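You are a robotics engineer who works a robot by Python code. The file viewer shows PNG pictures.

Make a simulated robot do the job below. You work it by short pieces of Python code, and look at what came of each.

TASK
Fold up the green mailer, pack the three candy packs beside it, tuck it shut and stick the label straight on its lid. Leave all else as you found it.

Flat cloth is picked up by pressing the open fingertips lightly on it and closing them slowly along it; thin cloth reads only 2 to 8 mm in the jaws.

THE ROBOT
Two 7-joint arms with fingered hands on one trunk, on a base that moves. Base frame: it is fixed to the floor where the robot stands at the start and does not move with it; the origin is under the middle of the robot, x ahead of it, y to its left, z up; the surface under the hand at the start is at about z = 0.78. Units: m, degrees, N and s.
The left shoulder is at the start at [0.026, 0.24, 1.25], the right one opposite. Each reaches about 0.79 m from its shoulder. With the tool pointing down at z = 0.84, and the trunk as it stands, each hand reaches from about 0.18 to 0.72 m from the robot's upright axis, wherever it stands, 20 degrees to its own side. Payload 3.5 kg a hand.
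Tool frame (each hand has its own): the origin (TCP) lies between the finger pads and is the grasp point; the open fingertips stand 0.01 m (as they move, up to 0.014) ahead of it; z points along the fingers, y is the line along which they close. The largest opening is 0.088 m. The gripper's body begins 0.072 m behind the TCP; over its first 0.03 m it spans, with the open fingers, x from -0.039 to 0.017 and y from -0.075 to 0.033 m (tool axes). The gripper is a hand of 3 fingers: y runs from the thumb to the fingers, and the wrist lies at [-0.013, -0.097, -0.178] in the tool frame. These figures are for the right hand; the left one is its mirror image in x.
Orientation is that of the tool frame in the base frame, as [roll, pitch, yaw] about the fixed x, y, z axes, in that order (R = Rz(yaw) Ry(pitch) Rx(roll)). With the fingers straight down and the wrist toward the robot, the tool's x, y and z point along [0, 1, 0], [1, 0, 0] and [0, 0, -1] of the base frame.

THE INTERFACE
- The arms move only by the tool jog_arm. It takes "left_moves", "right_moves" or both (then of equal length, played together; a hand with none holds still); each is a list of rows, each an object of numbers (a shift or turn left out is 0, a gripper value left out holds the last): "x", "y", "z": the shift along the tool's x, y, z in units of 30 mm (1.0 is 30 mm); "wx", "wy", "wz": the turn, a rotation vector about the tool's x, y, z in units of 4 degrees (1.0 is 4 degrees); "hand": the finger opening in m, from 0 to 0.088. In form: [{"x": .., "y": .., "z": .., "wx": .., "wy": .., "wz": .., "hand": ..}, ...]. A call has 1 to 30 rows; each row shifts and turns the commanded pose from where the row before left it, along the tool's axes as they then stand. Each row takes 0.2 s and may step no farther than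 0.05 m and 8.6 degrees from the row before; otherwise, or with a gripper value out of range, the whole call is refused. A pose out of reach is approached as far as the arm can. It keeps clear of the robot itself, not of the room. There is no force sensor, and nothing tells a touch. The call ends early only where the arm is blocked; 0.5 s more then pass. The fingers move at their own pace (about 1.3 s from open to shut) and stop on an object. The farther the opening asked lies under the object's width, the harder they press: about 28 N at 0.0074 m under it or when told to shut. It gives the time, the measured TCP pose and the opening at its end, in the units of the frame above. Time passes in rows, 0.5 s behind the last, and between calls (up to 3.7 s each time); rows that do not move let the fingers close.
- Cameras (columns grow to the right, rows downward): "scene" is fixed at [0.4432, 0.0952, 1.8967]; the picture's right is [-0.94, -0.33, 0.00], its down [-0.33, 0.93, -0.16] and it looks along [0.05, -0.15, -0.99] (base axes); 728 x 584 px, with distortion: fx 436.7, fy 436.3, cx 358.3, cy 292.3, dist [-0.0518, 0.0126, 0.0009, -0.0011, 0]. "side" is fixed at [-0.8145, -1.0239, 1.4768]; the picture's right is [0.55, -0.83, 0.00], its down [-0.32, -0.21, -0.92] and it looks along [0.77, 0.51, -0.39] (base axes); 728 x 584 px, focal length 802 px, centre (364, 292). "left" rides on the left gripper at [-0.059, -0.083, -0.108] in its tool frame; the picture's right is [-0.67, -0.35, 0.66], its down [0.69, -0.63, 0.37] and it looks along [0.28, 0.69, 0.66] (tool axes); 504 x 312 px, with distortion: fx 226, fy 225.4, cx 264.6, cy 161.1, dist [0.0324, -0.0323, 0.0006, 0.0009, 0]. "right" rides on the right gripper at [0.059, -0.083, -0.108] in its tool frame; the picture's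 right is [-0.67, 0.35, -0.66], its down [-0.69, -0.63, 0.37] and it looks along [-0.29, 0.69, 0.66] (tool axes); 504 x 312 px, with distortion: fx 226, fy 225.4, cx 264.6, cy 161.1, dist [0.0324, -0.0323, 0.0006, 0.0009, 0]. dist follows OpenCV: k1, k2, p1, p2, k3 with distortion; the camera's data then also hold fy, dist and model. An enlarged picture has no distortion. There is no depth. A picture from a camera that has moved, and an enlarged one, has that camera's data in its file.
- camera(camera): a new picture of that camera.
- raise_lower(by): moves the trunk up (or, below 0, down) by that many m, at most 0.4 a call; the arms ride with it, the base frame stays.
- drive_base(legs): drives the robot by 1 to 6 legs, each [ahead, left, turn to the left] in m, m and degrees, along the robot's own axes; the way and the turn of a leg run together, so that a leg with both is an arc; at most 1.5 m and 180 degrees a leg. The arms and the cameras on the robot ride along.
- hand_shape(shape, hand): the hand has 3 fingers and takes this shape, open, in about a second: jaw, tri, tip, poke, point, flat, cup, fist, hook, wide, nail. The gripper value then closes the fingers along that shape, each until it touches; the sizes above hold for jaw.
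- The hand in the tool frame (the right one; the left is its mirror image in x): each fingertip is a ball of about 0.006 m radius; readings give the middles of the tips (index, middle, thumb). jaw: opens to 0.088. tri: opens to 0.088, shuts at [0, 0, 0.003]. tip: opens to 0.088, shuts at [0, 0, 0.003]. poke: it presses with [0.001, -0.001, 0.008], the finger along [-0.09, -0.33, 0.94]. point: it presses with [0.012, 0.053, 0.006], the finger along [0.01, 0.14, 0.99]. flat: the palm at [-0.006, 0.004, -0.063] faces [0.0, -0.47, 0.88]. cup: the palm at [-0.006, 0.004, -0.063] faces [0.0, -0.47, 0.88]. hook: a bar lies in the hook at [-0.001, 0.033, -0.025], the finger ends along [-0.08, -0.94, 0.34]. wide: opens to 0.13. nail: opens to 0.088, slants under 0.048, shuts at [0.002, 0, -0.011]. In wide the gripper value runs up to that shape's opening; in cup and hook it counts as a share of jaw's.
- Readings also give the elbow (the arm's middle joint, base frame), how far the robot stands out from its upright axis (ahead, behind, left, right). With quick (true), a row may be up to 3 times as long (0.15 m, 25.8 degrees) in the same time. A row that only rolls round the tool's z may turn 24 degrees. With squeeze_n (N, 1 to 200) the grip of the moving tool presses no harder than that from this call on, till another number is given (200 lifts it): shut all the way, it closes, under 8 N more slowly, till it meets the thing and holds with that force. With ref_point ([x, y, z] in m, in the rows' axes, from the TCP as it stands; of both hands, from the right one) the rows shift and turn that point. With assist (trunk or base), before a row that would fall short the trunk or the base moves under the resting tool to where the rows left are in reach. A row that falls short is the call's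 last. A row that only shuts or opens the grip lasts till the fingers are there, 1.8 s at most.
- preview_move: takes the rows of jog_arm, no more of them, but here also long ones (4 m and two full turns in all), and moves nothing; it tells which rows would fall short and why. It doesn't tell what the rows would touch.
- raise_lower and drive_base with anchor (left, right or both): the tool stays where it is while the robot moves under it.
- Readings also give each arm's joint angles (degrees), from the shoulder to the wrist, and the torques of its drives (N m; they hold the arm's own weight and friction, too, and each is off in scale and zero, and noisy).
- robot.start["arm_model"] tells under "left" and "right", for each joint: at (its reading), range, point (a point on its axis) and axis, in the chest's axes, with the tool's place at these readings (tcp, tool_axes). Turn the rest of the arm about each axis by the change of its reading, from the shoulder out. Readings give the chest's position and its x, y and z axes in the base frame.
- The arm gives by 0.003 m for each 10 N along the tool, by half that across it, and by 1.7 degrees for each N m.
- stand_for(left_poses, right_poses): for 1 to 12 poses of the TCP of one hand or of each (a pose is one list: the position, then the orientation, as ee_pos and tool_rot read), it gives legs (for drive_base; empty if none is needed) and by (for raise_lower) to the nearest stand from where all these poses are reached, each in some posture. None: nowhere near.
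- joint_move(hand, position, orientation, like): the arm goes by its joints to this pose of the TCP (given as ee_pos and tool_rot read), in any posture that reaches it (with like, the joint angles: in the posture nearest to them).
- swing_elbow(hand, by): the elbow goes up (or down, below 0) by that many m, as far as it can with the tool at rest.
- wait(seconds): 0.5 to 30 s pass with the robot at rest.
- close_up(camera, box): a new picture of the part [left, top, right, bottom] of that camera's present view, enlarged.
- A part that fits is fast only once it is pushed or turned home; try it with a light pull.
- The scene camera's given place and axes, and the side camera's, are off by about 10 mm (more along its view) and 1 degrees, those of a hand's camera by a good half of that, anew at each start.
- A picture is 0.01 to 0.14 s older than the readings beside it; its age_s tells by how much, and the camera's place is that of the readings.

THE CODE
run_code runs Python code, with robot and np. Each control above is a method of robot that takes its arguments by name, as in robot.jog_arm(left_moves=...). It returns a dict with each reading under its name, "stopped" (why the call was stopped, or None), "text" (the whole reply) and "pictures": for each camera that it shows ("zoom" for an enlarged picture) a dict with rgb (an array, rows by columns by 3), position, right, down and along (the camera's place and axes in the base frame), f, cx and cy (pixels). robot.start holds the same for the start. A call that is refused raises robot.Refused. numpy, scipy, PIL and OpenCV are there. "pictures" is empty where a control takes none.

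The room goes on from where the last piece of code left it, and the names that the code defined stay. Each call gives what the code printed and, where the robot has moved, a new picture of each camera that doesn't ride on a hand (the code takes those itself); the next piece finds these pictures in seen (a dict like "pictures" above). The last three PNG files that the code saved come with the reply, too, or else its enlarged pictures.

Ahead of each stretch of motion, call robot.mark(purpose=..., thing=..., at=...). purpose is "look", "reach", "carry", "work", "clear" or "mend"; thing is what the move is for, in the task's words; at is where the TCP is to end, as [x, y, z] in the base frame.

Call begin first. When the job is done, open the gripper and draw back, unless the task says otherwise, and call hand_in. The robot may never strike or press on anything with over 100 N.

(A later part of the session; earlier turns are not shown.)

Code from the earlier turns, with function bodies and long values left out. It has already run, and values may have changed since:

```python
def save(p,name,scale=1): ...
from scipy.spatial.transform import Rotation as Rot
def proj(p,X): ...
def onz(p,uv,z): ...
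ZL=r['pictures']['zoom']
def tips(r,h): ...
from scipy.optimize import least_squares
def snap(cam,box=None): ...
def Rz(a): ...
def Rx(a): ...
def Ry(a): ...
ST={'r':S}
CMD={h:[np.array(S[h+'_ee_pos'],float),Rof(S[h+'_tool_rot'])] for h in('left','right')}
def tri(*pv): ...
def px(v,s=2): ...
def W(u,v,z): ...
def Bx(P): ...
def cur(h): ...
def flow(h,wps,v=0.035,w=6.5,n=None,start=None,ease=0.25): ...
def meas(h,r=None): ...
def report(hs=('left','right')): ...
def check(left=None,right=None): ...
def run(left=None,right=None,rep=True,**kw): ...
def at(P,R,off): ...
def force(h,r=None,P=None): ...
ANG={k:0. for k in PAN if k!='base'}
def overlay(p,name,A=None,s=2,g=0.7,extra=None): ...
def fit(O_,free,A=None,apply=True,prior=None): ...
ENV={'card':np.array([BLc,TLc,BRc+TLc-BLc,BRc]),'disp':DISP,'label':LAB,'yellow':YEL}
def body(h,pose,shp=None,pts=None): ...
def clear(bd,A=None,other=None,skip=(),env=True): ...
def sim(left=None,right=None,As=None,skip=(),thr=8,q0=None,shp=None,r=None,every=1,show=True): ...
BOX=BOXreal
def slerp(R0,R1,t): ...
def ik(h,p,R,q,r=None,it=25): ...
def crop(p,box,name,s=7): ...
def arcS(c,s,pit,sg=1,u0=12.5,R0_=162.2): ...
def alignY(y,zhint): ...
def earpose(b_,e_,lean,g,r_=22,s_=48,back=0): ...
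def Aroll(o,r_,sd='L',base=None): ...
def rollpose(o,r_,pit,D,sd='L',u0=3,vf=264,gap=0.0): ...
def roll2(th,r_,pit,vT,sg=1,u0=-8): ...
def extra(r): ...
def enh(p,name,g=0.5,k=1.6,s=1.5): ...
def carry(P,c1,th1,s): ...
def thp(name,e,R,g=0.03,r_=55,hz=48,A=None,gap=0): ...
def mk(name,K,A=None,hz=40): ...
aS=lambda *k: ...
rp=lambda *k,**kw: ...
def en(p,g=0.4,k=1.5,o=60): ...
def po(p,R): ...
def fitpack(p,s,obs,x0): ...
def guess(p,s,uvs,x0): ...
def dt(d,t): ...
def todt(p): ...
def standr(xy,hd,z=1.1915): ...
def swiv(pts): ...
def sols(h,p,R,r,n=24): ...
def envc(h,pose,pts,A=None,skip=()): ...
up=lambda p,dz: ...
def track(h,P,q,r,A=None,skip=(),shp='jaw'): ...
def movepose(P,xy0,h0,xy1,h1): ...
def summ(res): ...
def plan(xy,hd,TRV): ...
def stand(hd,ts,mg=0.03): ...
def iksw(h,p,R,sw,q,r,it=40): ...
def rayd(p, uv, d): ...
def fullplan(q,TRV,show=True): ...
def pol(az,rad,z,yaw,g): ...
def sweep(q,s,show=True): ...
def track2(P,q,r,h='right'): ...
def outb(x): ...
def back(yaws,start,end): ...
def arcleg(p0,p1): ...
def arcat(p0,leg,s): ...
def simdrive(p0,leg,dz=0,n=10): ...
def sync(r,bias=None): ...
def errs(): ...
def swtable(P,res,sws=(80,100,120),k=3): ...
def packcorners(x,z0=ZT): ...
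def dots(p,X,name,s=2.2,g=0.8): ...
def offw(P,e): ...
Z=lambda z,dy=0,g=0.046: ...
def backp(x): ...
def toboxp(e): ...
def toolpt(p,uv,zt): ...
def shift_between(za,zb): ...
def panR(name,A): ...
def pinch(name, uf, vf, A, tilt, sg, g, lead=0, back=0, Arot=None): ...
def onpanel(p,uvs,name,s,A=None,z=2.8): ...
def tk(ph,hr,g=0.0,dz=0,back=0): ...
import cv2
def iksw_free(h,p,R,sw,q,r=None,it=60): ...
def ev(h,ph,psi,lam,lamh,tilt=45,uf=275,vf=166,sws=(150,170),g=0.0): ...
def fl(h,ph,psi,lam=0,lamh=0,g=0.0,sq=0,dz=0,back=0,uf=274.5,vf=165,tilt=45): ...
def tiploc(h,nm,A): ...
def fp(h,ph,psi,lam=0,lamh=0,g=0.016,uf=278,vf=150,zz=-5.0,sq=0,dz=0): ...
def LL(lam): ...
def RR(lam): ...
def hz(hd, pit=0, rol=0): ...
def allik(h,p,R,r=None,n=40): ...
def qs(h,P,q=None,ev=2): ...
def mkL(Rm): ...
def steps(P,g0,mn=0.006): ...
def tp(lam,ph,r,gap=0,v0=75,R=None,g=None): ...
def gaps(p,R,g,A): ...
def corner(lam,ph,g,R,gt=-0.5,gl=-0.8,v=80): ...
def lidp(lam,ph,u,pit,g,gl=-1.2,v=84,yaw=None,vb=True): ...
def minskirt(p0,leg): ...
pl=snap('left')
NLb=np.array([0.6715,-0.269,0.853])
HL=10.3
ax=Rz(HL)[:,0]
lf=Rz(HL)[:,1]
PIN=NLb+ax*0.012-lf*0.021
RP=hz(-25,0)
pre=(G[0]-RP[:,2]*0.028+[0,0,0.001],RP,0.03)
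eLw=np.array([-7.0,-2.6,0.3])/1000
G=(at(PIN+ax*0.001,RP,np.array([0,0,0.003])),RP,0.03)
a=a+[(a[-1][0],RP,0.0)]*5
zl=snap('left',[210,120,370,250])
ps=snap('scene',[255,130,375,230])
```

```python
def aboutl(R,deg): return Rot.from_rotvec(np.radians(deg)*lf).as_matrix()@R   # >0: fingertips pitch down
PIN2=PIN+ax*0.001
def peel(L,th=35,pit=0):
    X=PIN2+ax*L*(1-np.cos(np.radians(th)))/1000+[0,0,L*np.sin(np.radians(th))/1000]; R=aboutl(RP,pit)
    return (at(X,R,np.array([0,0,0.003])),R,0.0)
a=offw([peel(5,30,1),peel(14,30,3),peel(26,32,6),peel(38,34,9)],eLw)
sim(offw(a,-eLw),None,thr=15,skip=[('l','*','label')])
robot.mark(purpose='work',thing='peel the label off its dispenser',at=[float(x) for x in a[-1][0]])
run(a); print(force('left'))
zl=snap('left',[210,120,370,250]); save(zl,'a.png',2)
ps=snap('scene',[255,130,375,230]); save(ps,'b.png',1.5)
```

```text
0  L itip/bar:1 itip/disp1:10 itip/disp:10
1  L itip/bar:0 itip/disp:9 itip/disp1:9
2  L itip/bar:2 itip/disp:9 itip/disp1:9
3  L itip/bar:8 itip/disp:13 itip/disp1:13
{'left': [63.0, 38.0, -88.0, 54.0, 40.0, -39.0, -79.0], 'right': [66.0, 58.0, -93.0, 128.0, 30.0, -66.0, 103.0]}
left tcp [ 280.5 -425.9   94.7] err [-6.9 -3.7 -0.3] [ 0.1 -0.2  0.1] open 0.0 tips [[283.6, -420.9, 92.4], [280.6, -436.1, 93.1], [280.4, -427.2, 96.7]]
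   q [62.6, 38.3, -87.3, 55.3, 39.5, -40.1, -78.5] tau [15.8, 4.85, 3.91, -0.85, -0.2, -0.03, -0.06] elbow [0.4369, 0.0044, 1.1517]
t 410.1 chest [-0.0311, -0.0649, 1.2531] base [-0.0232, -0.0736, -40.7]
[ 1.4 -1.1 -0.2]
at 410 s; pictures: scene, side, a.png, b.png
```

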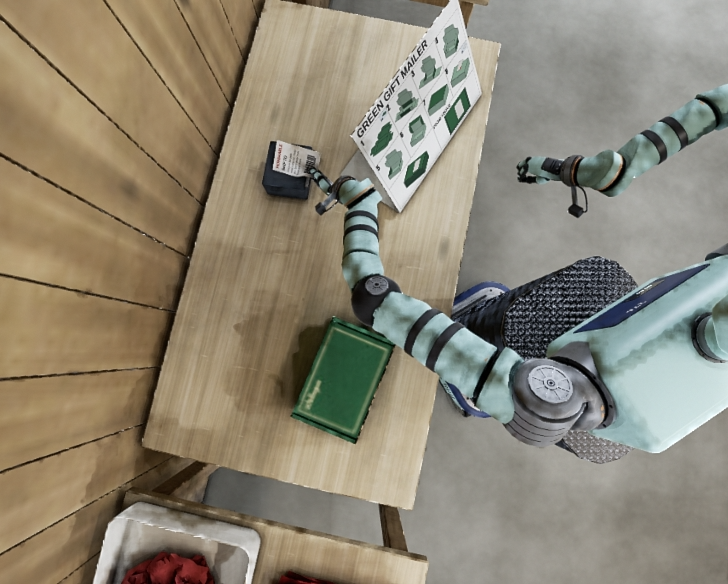

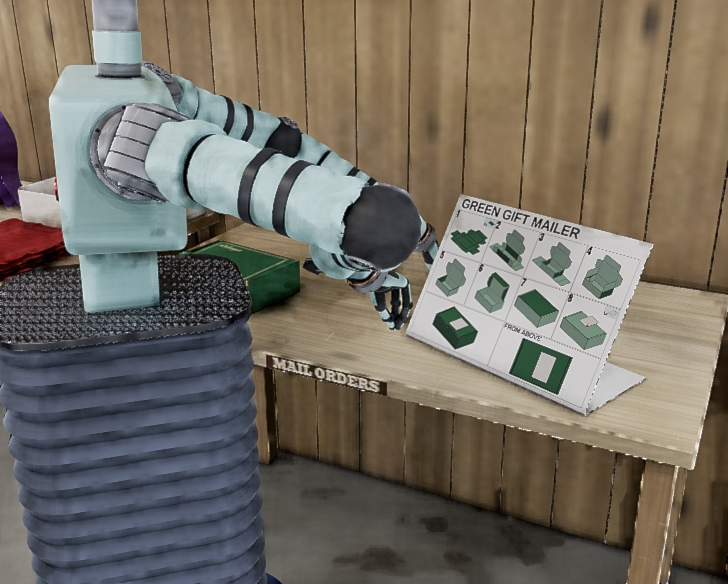

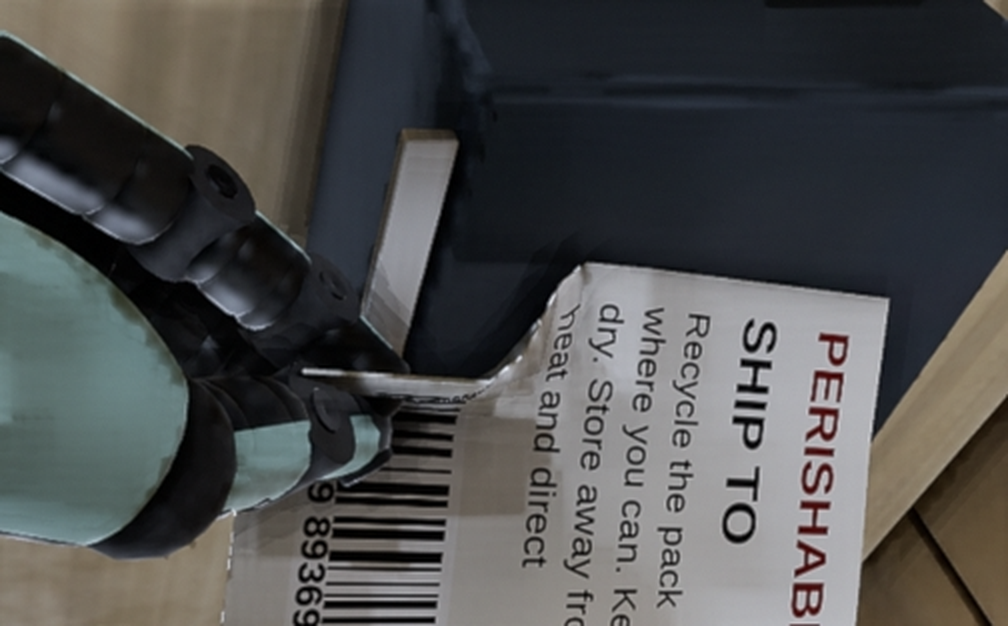

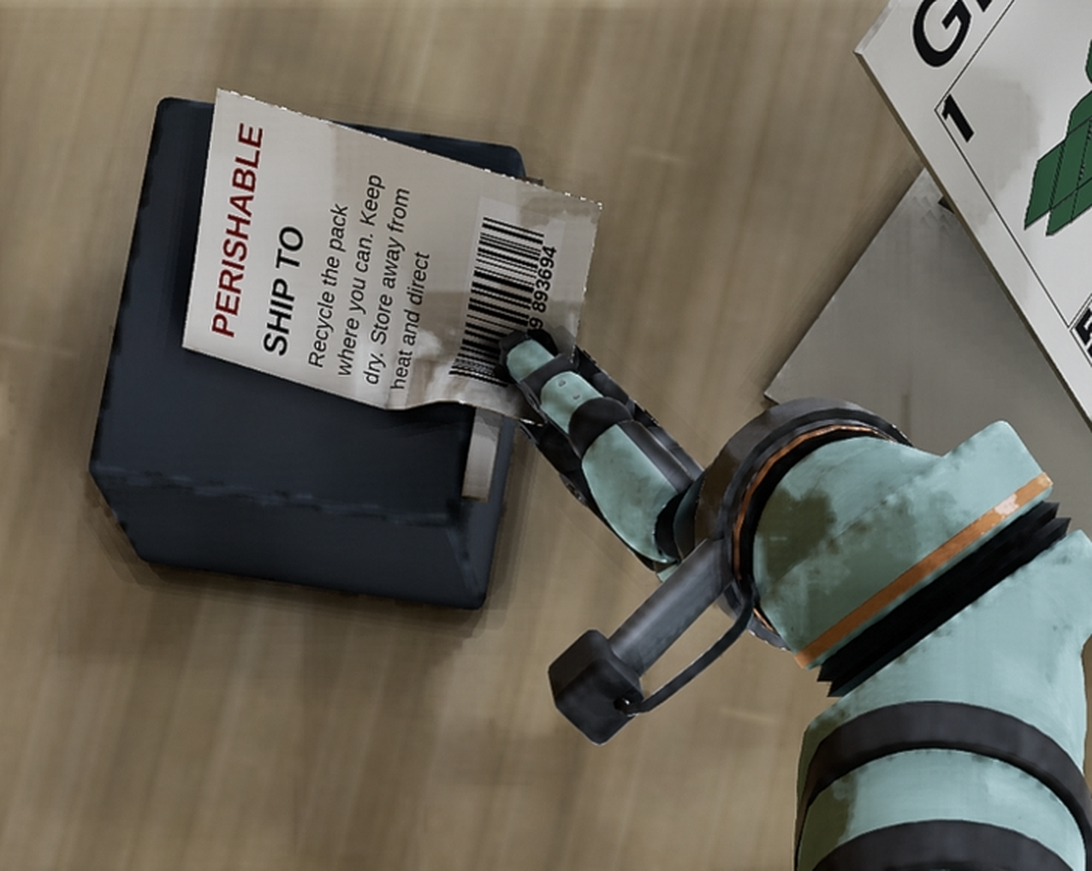

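```python
c=cur('left')
a=flow('left',[(c[0]+[-0.008,0.008,0.03],c[1],0.0),(c[0]+[-0.05,0.06,0.065],c[1],0.0)],v=0.022)
sim(offw(a,-eLw),None,thr=25,skip=[('l','*','label')])
robot.mark(purpose='carry',thing='label to the mailer lid',at=[float(x) for x in a[-1][0]])
run(a)
pl=snap('left'); save(pl,'a.png',2)
ps=snap('scene',[255,125,375,225]); save(ps,'b.png',1.5)
zs=snap('side',[380,190,480,280]); save(zs,'c.png',1.3)
```

```text
0  L index/bar:23
{'left': [62.0, 58.0, -85.0, 91.0, 40.0, -58.0, -66.0], 'right': [66.0, 58.0, -93.0, 128.0, 31.0, -66.0, 104.0]}
left tcp [ 224.  -371.   159.1] err [-7.5 -3.5 -0.9] [ 0.1 -0.2 -0.1] open 0.0 tips [[226.7, -367.4, 156.7], [221.9, -381.4, 157.7], [224.5, -371.9, 161.0]]
   q [61.5, 58.4, -84.0, 92.0, 39.4, -59.2, -65.7] tau [13.35, 5.27, 5.11, 0.16, -0.28, -0.19, -0.05] elbow [0.4596, 0.0933, 1.1945]
t 412.5 chest [-0.031, -0.0644, 1.2531] base [-0.0232, -0.0736, -40.7]
at 413 s; pictures: scene, side, a.png, b.png, c.png
```

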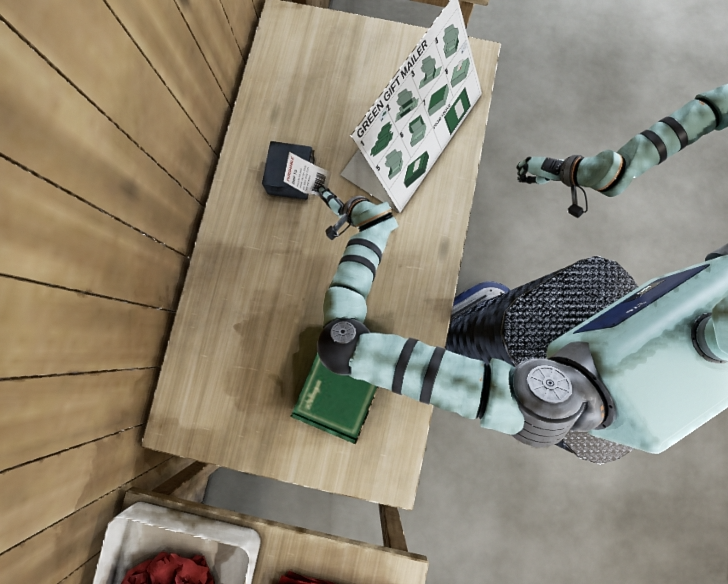

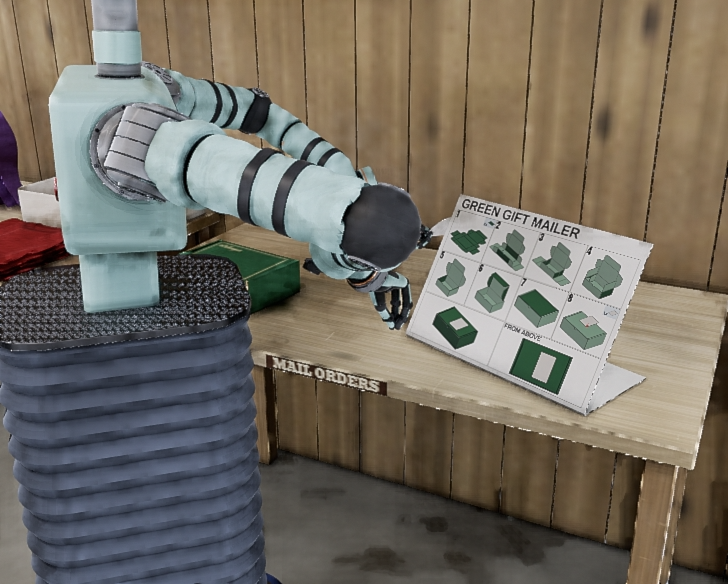

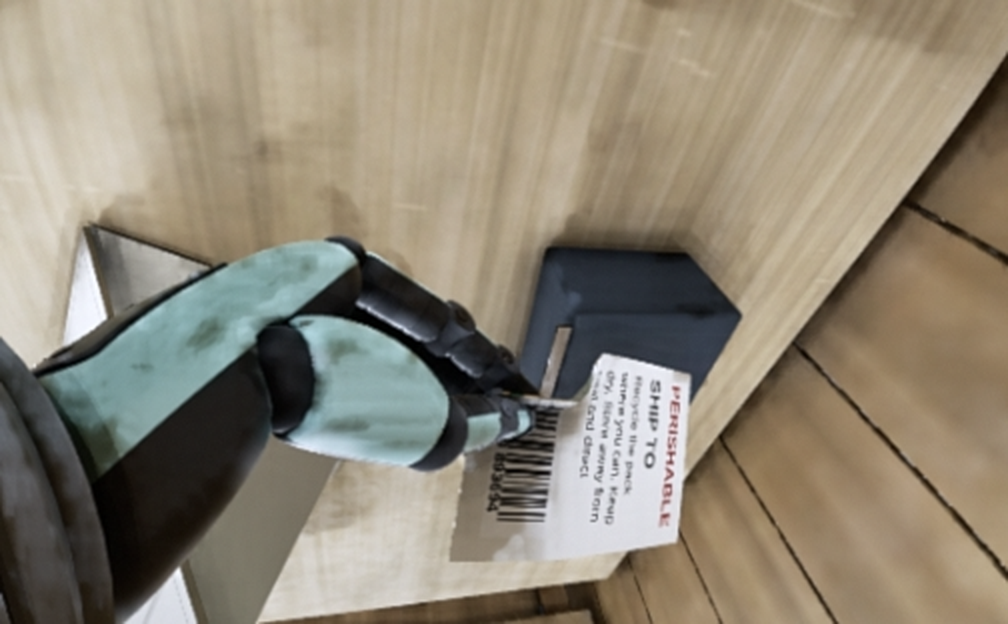

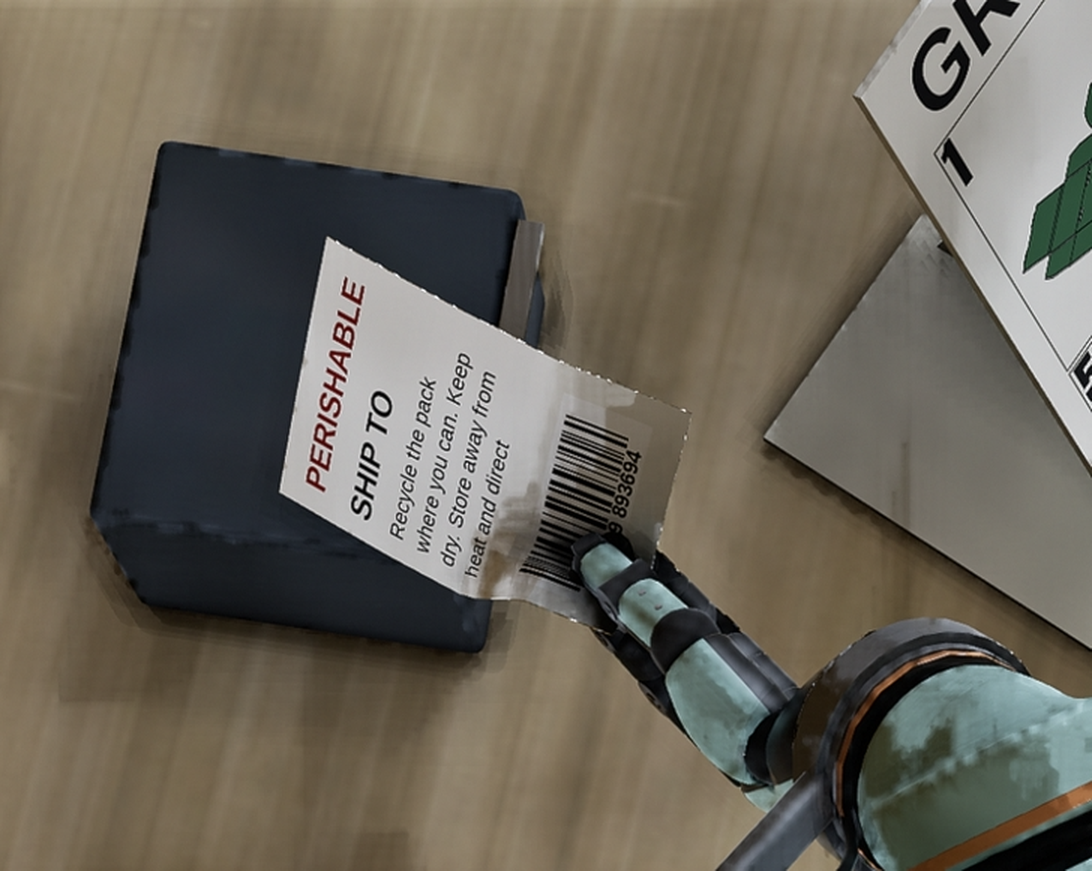

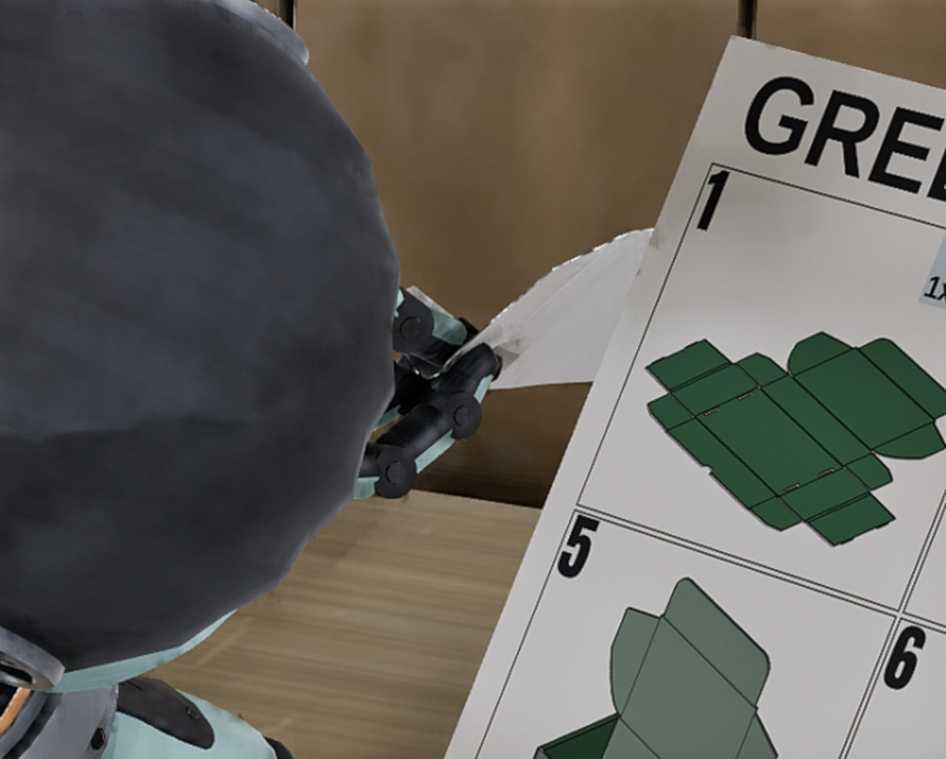

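```python
zl=snap('left',[215,165,355,290]); save(zl,'a.png',2)
Sx={'FL':(280,492),'FR':(328,237),'NR':(690,411),'k1':(472,598),'k2':(518,599)}
Lx={'FL':(689,369),'FR':(678,543),'NR':(450,560),'k1':(603,353),'k2':(577,403)}
pm,Rm_=meas('left'); XX={}
for k in Sx:
    X,e=tri((ps,px(Sx[k],1.5)),(pl,px(Lx[k],2))); XX[k]=X; print(k,X,e,'tool',np.round((X-pm)@Rm_*1000,1),'lab',np.round((X-pm)@Rz(HL)*1000,1))
for a_,b_ in(('FL','FR'),('FR','NR'),('FL','k1'),('k1','k2'),('FL','NR')): print(a_,b_,round(np.linalg.norm(XX[a_]-XX[b_])*1000,1))
print(ST['r']['left_fingertips'])
```

```text
FL [ 0.746  -0.2345  0.8959] [1.8 1.8] tool [-39.   26.5 103.5] lab [101.7 -28.1 -42.5]
FR [ 0.7388 -0.2855  0.9576] [2.5 2.5] tool [ 15.5 -32.1 111.1] lab [ 85.5 -77.   19.2]
NR [ 0.6278 -0.2644  0.9704] [2.5 2.5] tool [ 43.9 -28.6   1.1] lab [-19.9 -36.4  32. ]
k1 [ 0.6793 -0.2159  0.9158] [1.5 1.5] tool [-26.2  16.3  33.4] lab [ 39.4   2.1 -22.6]
k2 [ 0.658  -0.2108  0.9471] [3.7 3.7] tool [-19.2 -11.5   8.2] lab [19.4 10.9  8.7]
FL FR 80.4
FR NR 113.7
FL k1 72.0
k1 k2 38.2
FL NR 142.9
[[-0.0044, 0.0018, 0.0016], [0.0104, 0.0021, 0.0016], [0.0009, -0.0019, 0.0005]]
at 413 s; pictures: a.png
```

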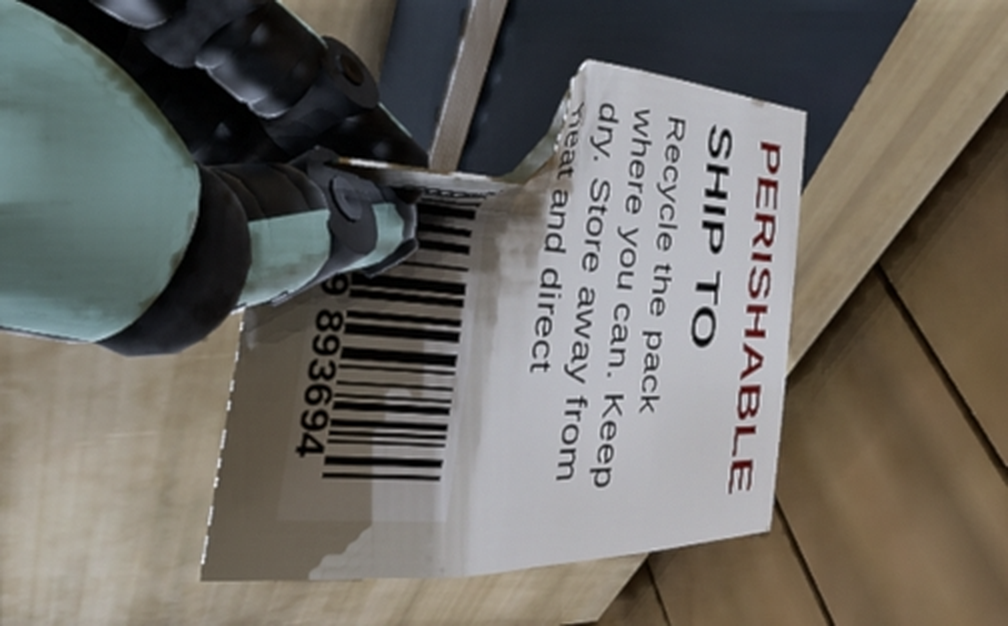

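```python
LW,LLn=76.2,114.3
Hh=cv2.getPerspectiveTransform(np.float32([[374,215],[318,516],[849,285],[798,589]]),np.float32([[LLn,-LW/2],[LLn,LW/2],[0,-LW/2],[0,LW/2]]))
tex=lambda *uv:cv2.perspectiveTransform(np.float32([[uv]]),Hh)[0,0].astype(float)
TX={'FL':(LLn,LW/2),'FR':(LLn,-LW/2),'NR':(0,-LW/2),'NL':(0,LW/2),'bRF':tex(705,316),'bRN':tex(780,326),'bLF':tex(670,520),'Pl':tex(357,493),'Er':tex(403,251),'R':tex(483,515),'h':tex(587,533)}
print({k:np.round(v,1).tolist() for k,v in TX.items()})
def lab(s,t,b1,b2):
    # point of the label in the frame of its near row (x along, y left, z up); b>0 bends down
    p=np.zeros(3); a=0; s0=0
    for sk,b in((LLn/3,b1),(2*LLn/3,b2),(1e9,0)):
        d=min(s,sk)-s0; p+=d*np.array([np.cos(a),0,-np.sin(a)])
        if s<=sk: break
        a+=np.radians(b); s0=sk
    return (p+[0,t,0])/1000
def labfit(obs,x0,soff=np.array([0.0035,-0.0014,0]),pb=0.05):
    pm,Rm=meas('left')
    def rs(x):
        R=Rm@Rot.from_rotvec(x[3:6]).as_matrix(); o=pm+Rm@x[:3]/1000; r=[]
        for p,s,uv,k in obs:
            X=o+R@lab(*(TX[k] if isinstance(k,str) else k),x[6],x[7]); near=np.linalg.norm(X-p['position'])<0.5
            Xb=X+(Rm@np.array([0,0.002,0]) if near and np.linalg.norm(np.array(p['position'])-pm)<0.17 else (0 if near else soff))
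            r+=list((proj(p,Xb)[0]-px(uv,s))/p['f']*np.linalg.norm(X-p['position'])*1000)
        return np.r_[r,pb*(x[6]-x0[6]),pb*(x[7]-x0[7])]
    so=least_squares(rs,x0); x=so.x; print('res',np.round(np.linalg.norm(so.fun[:-2].reshape(-1,2),axis=1),1).tolist())
    R=Rm@Rot.from_rotvec(x[3:6]).as_matrix(); o=pm+Rm@x[:3]/1000
    print('origin(tool)',np.round(x[:3],1),'bends',np.round(x[6:],1),'rpy world',np.round(Rot.from_matrix(R).as_euler('xyz',degrees=True),1),'TCP in label',np.round((pm-o)@R*1000,1))
    return x,o,R
R0=Rm_.T@Rz(HL)@Rx(-50)
x0=np.r_[15,-10,-10,Rot.from_matrix(R0).as_rotvec(),10,3]
obs=[(zl,2,(806,112),'FL'),(zl,2,(770,531),'FR'),(zl,2,(201,579),'NR'),(zl,2,(440,480),'bRF'),(zl,2,(323,478),'bRN'),(zl,2,(779,143),'Pl'),(zl,2,(752,494),'Er'),(zl,2,(686,116),'R'),
(ps,1.5,(280,492),'FL'),(ps,1.5,(328,237),'FR'),(ps,1.5,(690,411),'NR'),(ps,1.5,(567,415),'bRF'),(ps,1.5,(627,440),'bRN'),(ps,1.5,(305,481),'Pl'),(ps,1.5,(343,277),'Er')]
XL,o_,R_=labfit(obs,x0)
pts=[o_+R_@lab(s,t,*XL[6:]) for s in(0,38.1,76.2,114.3) for t in(-38.1,-12.7,12.7,38.1)]
dots(zl,np.array(pts)+Rm_@np.array([0,0.002,0]),'a.png',s=2); dots(ps,np.array(pts)+[0.0035,-0.0014,0],'b.png',s=1.5)
print(np.round((tips(ST['r'],'left')-o_)@R_*1000,1))
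```

```text
{'FL': [114.3, 38.1], 'FR': [114.3, -38.1], 'NR': [0.0, -38.1], 'NL': [0.0, 38.1], 'bRF': [32.4, -25.2], 'bRN': [14.5, -25.5], 'bLF': [32.3, 26.1], 'Pl': [106.2, 31.1], 'Er': [105.9, -30.2], 'R': [75.9, 31.8], 'h': [51.0, 32.3]}
res [2.3, 2.3, 0.7, 1.7, 0.9, 2.2, 1.9, 1.6, 2.2, 2.1, 1.4, 1.0, 1.6, 2.4, 3.0]
origin(tool) [ 14.8  -6.8 -10.3] bends [15.1 -0.7] rpy world [-46.1  -0.1  -4.3] TCP in label [13.7 13.5  0.7]
[[16.4 17.6  1.5]
 [11.2  7.3 -7.7]
 [14.1 11.5  1.3]]
at 413 s; pictures: a.png, b.png
```

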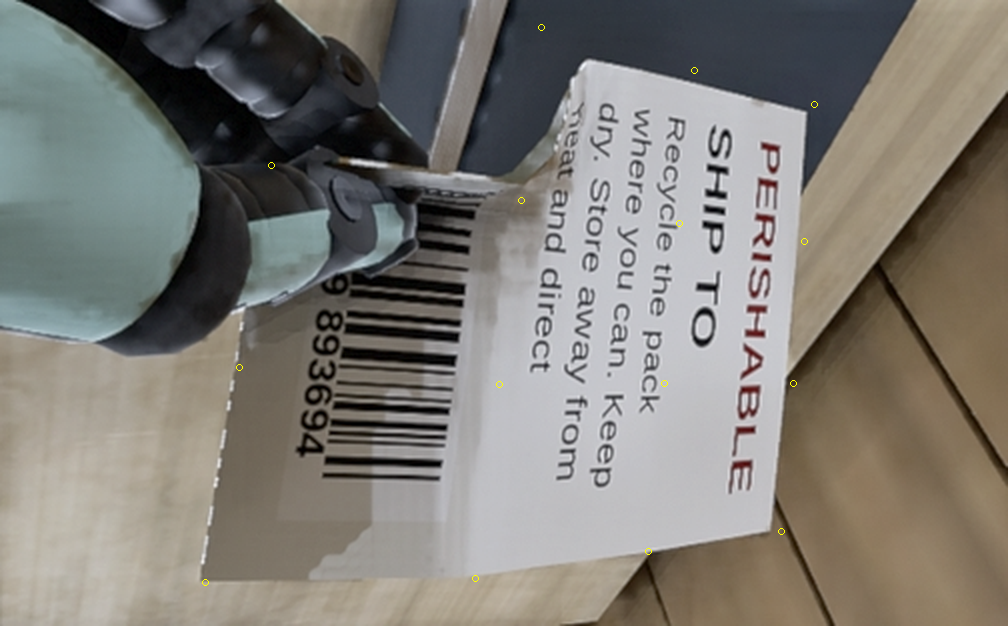

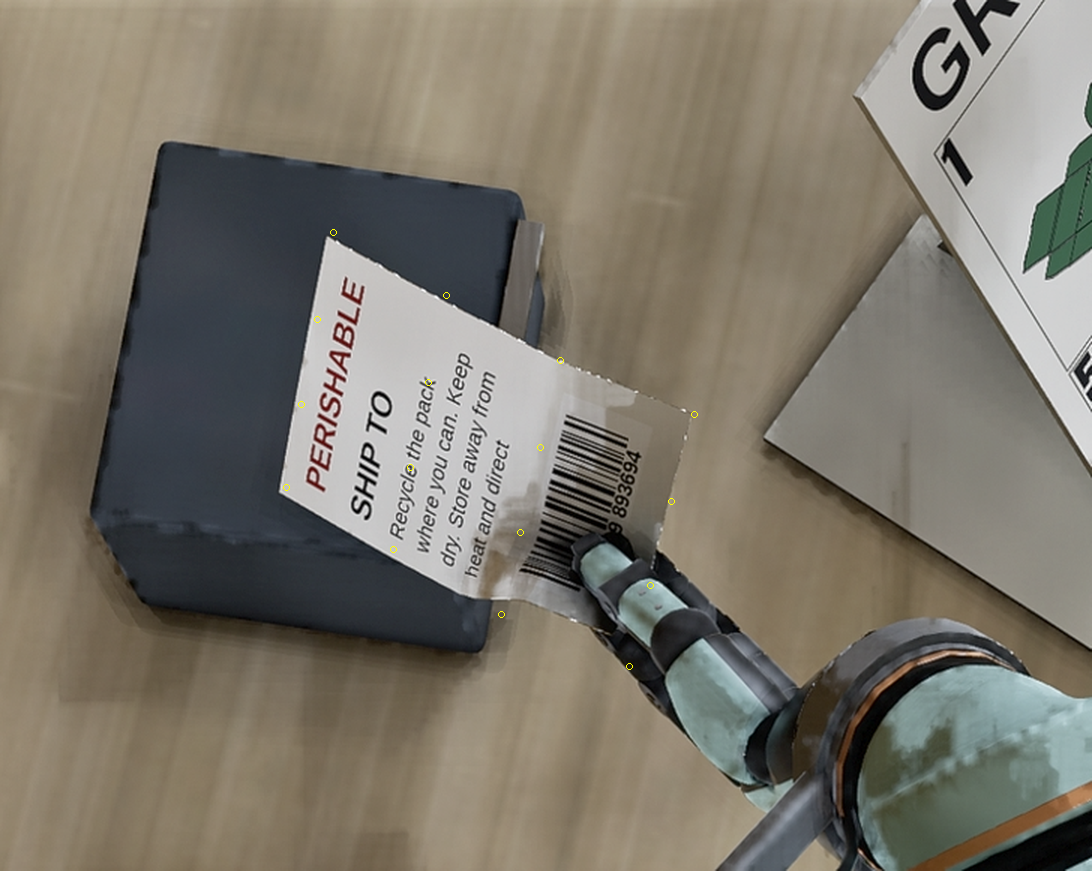

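```python
psb=snap('scene',[275,305,415,450])
# box fit from the earlier clear top view (same zoom box)
obs=[(psb,1.6,(502,72),('outR',83,-202.5,0)),(psb,1.6,(909,240),('outR',-83,-202.5,0)),(psb,1.6,(233,712),('outL',83,202.5,0)),(psb,1.6,(650,889),('outL',-83,202.5,0))]
B=fit(obs,['du','dv','dth'],apply=True); print(BOX)
ANG.update(lid=90.5,tuck=89.5)
overlay(psb,'a.png',s=1.6)
LREL=(XL[:3]/1000,Rot.from_rotvec(XL[3:6]).as_matrix())
def hand_from_label(o,R):
    Rh=R@LREL[1].T; return (o-Rh@LREL[0],Rh,0.0)
def layp(pit,h,du=0,dv=0,yaw=0,roll=0,b1=None,b2=0):
    # near row pitched down by pit; far edge h mm over the lid, above its target
    b1=XL[6] if b1 is None else b1
    R=Rz(BOX['th']+yaw)@Ry(pit)@Rx(roll); F=W(LLn/2+du,-20+dv,ZL+h)
    return hand_from_label(F-R@lab(LLn,0,b1,b2),R)
ZL=79.0
st=standr([-0.005,0.06],-3,1.2525)
for pit in(0,8,15,22):
    for h,b1 in((0,15),(0,0),(0,-10),(0,-pit)):
        ps_=layp(pit,h,b1=b1); q,e,pts=ik('left',ps_[0],ps_[1],[40,50,-70,110,30,-70,-60],st,80)
        print(pit,b1,np.round(Bx(ps_[0]),1),np.round(q).astype(int),round(e*1000),clear(body('left',ps_,'jaw',pts),ANG)[:2],np.round(pts[5],2))
```

```text
{'du': (-0.2, 0.3), 'dv': (1.6, 0.3), 'dth': (2.3, 0.1)} res mm [1.7, 1.8, 1.4, 2.0]
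{'c': array([0.45543908, 0.16829398, 0.7793    ]), 'th': np.float64(-3.5319997595364607)}
0 15 [-40.9  -6.5  99.4] [  48   35  -88  113   49 -124  -79] 0 [(-0.3, 'middle', 'lid'), (0.2, 'middle', 'tuck')] [0.26 0.13 1.  ]
0 0 [-43.5  -6.5  79.7] [  47   34  -89  110   45 -120  -80] 0 [(-8.9, 'index', 'lid'), (-8.8, 'middle', 'tuck')] [0.25 0.13 0.98]
0 -10 [-42.3  -6.5  66.4] [  46   33  -90  107   43 -118  -81] 0 [(-9.3, 'index', 'tuck'), (-6.9, 'thumb', 'lid')] [0.26 0.13 0.97]
0 0 [-43.5  -6.5  79.7] [  47   34  -89  110   45 -120  -80] 0 [(-8.9, 'index', 'lid'), (-8.8, 'middle', 'tuck')] [0.25 0.13 0.98]
8 15 [-37.1  -6.5 112.8] [  55   37  -87  115   63 -122  -80] 0 [(15.5, 'mtip', 'lid'), (18.5, 'middle', 'tuck')] [0.28 0.13 1.04]
8 0 [-42.4  -6.5  93.7] [  53   36  -89  113   59 -120  -81] 0 [(-3.7, 'mtip', 'lid'), (-1.2, 'middle', 'tuck')] [0.27 0.13 1.02]
8 -10 [-43.1  -6.5  80.4] [  52   35  -89  111   56 -118  -82] 0 [(-9.0, 'middle', 'tuck'), (-7.2, 'itip', 'lid')] [0.27 0.13 1.  ]
8 -8 [-43.2  -6.5  83. ] [  52   35  -89  111   57 -118  -82] 0 [(-8.9, 'middle', 'tuck'), (-6.9, 'middle', 'lid')] [0.27 0.13 1.01]
15 15 [-32.3  -6.5 124.1] [  62   38  -88  115   73 -118  -84] 0 [(27.1, 'mtip', 'lid'), (34.6, 'middle', 'tuck')] [0.3  0.12 1.06]
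15 0 [-39.9  -6.5 105.7] [  59   37  -89  114   70 -117  -84] 0 [(8.7, 'mtip', 'lid'), (15.2, 'middle', 'tuck')] [0.3  0.12 1.04]
15 -10 [-42.2  -6.5  92.6] [  58   37  -90  112   67 -115  -84] 0 [(-4.3, 'mtip', 'lid'), (2.1, 'middle', 'tuck')] [0.29 0.12 1.03]
15 -15 [-42.5  -6.5  86. ] [  57   36  -90  111   66 -114  -85] 0 [(-7.5, 'middle', 'lid'), (-4.5, 'middle', 'tuck')] [0.29 0.12 1.02]
22 15 [-26.1  -6.5 134.6] [  68   40  -88  113   83 -113  -89] 0 [(38.2, 'mtip', 'lid'), (50.6, 'middle', 'tuck')] [0.33 0.12 1.09]
22 0 [-35.9  -6.5 117.3] [  65   39  -89  113   80 -113  -89] 0 [(20.9, 'mtip', 'lid'), (31.4, 'middle', 'tuck')] [0.32 0.12 1.07]
22 -10 [-39.8  -6.5 104.6] [  64   38  -90  112   78 -112  -89] 0 [(8.2, 'mtip', 'lid'), (18.2, 'middle', 'tuck')] [0.32 0.12 1.06]
22 -22 [-41.5  -6.5  88.8] [  62   37  -91  110   75 -110  -90] 0 [(-7.6, 'mtip', 'lid'), (2.6, 'middle', 'tuck')] [0.31 0.12 1.04]
at 413 s; pictures: a.png
```

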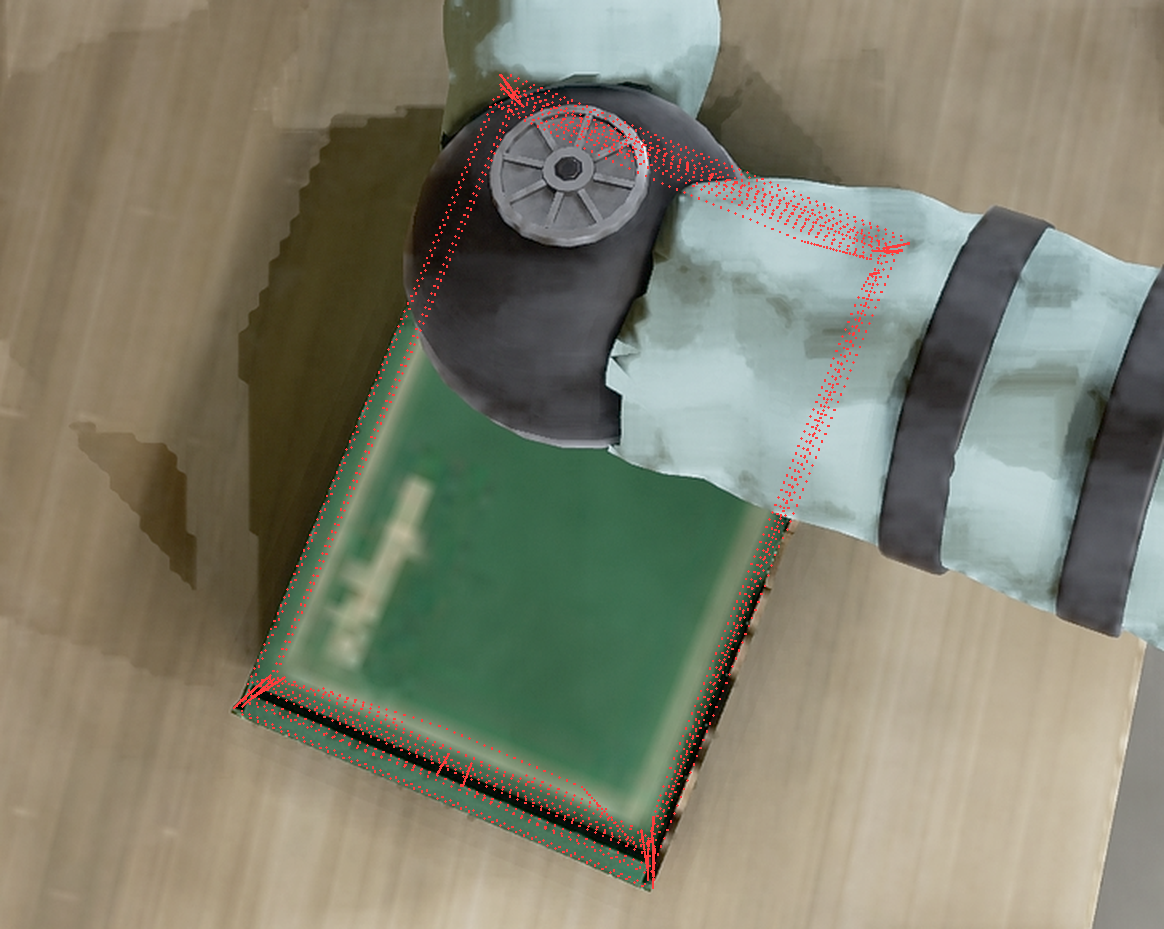

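```python
P1=np.array(ST['r']['robot x, y, heading'],float); P2=np.array([-0.012,0.062,-2.0]); leg2=arcleg(P1,P2); print(leg2,minskirt(P1,leg2))
HOV=layp(15,28); print(np.round(HOV[0],3))
MID_=(np.array([0.50,0.06,0.945]),HOV[1],0.0)
a=flow('left',[MID_],v=0.035,w=6.5); res=qs('left',a,ev=4); print(summ(res)); q=res[-1][0]
for s_ in np.linspace(0,1,6):
    p=arcat(P1,leg2,s_); st=standr(p[:2],p[2],1.2525); q,e,pts=ik('left',MID_[0],MID_[1],q,st,60)
    rb=movepose(cur('right'),P1[:2],P1[2],p[:2],p[2]); qr,_,ptsr=ik('right',rb[0],rb[1],ST['r']['right_joint angles'],st,40)
    print(np.round(p,2),np.round(q).astype(int),round(e*1000),int(swiv(pts)),clear(body('left',MID_,'jaw',pts),ANG,body('right',rb,'jaw',ptsr))[:1],[x for x in clear(body('left',MID_,'jaw',pts),ANG,body('right',rb,'jaw',ptsr)) if x[2]=='other'],np.round(rb[0],2))
print(check(a))
```

```text
[-0.0396858186976099, 0.1328834674222792, 38.7] [31. 42.]
[0.423 0.164 0.931]
0 [ 205 -359  160] [ 62  62 -85  95  43 -60 -68] e0 sw-74
4 [ 143 -257  163] [ 63  76 -91 115  56 -74 -73] e0 sw-67
8 [  75 -145  165] [ 62  88 -99 132  64 -89 -76] e0 sw-60
10 [  51 -105  166] [  61   92 -102  136   66  -94  -77] e0 sw-57
card 112 env (97.4, 'mtip', 'label') err 0 lim 8 j4 95 j2 92 dq 5 sw [-74, -67, -60, -57] q [61, 92, -102, 136, 66, -94, -77]
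[-2.00e-02 -7.00e-02 -4.07e+01] [  61   92 -101  136   66  -93  -77] 0 -57 [(68.8, 'mtip', 'lid')] [(373.9, 'wrist', 'other')] [ 0.21 -0.41  0.93]
[-1.000e-02 -5.000e-02 -3.296e+01] [  67   78  -98  131   74 -101  -76] 0 -66 [(68.8, 'mtip', 'lid')] [(311.1, 'wrist', 'other')] [ 0.26 -0.35  0.93]
[-1.000e-02 -2.000e-02 -2.522e+01] [  71   63  -96  123   80 -106  -78] 0 -73 [(68.8, 'mtip', 'lid')] [(248.5, 'wrist', 'other')] [ 0.31 -0.28  0.93]
[-1.000e-02  1.000e-02 -1.748e+01] [  75   49  -93  113   84 -108  -81] 0 -77 [(68.8, 'mtip', 'lid')] [(187.8, 'wrist', 'other')] [ 0.34 -0.21  0.93]
[-0.01  0.03 -9.74] [  77   34  -91  101   85 -108  -88] 0 -81 [(68.8, 'mtip', 'lid')] [(120.4, 'wrist', 'other')] [ 0.36 -0.13  0.93]
[-0.01  0.06 -2.  ] [  79   20  -89   87   84 -107  -96] 0 -85 [(50.1, 'ring', 'other')] [(50.1, 'ring', 'other')] [ 0.38 -0.05  0.93]
True
at 413 s; pictures: scene, side
```

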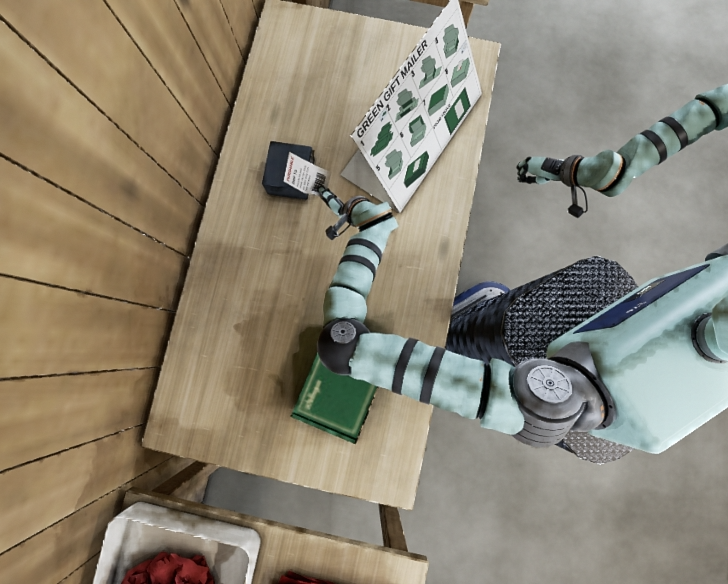

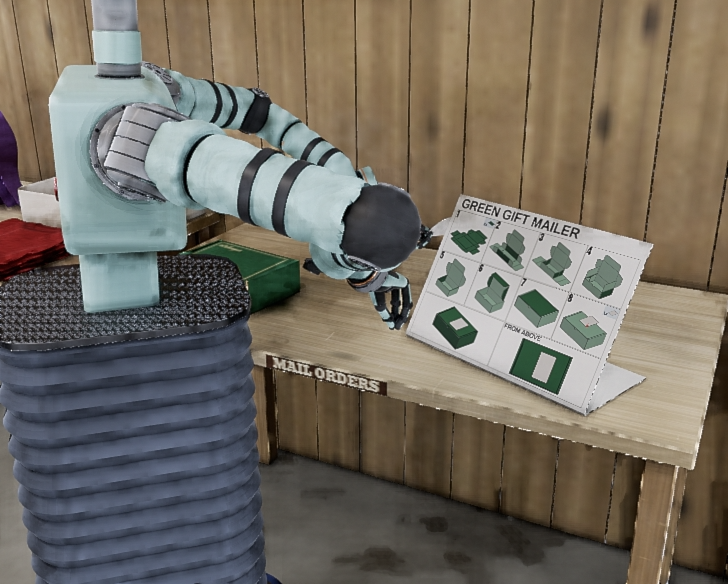

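```python
MID_=(np.array([0.515,0.075,0.955]),HOV[1],0.0)
a=flow('left',[MID_],v=0.033,w=6.0)
if check(a):
    robot.mark(purpose='carry',thing='label to the mailer lid',at=[float(x) for x in MID_[0]])
    run(a)
    pl=snap('left'); save(pl,'a.png',2)
    e0=errs(); pL0=meas('left')[0]
    r=robot.drive_base(legs=[leg2],anchor='left'); print(r['stopped'],r['robot x, y, heading'])
    dh=r['robot x, y, heading'][2]-P1[2]
    sync(r,{h:Rz(dh)@e0[h] for h in e0}); report(); print(np.round(meas('left')[0]-pL0,4))
    pl=snap('left'); save(pl,'b.png',2)
    ps=snap('scene',[260,270,420,440]); save(ps,'c.png',1.5)
```

```text
left tcp [ 57.6 -93.2 174.8] err [-7.6 -3.8 -0.9] [-0.1  0.   0.2] open 0.0 tips [[61.0, -88.3, 174.6], [55.1, -100.1, 169.3], [58.6, -93.9, 175.3]]
   q [61.7, 95.9, -100.8, 137.1, 66.1, -91.7, -80.3] tau [6.7, 5.21, 3.36, 0.75, -0.07, -0.37, 0.01] elbow [0.4094, 0.2516, 1.2988]
t 415.4 chest [-0.0313, -0.0652, 1.2536] base [-0.0232, -0.0736, -40.7]
None [-0.0113, 0.0634, -1.9]
left tcp [ 57.4 -91.8 175.5] err [-3.5 -7.7 -0.9] [0. 0. 0.] open 0.0 tips [[60.2, -86.0, 174.8], [53.4, -99.3, 172.3], [60.5, -91.5, 177.0]]
   q [81.5, 22.3, -90.8, 88.7, 85.3, -104.6, -96.4] tau [14.11, 3.55, 5.06, 0.41, -0.29, -0.21, -0.04] elbow [0.3368, 0.2972, 1.2126]
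right tcp [ -66.9 -230.6  154.3] err [-4.3 -2.   4.1] [0. 0. 0.] open 0.0 tips [[-64.4, -226.7, 151.7], [-61.6, -237.9, 151.9], [-67.4, -232.8, 151.7]]
   q [65.8, 58.9, -93.4, 129.8, 30.4, -66.0, 103.7] tau [10.5, 3.71, 5.03, 1.28, -0.3, -0.16, 0.1] elbow [0.2355, -0.3815, 1.2089]
t 421.3 chest [-0.0249, 0.0622, 1.2543] base [-0.0113, 0.0634, -1.9]
[-0.0001  0.0014  0.0007]
at 421 s; pictures: scene, side, a.png, b.png, c.png
```

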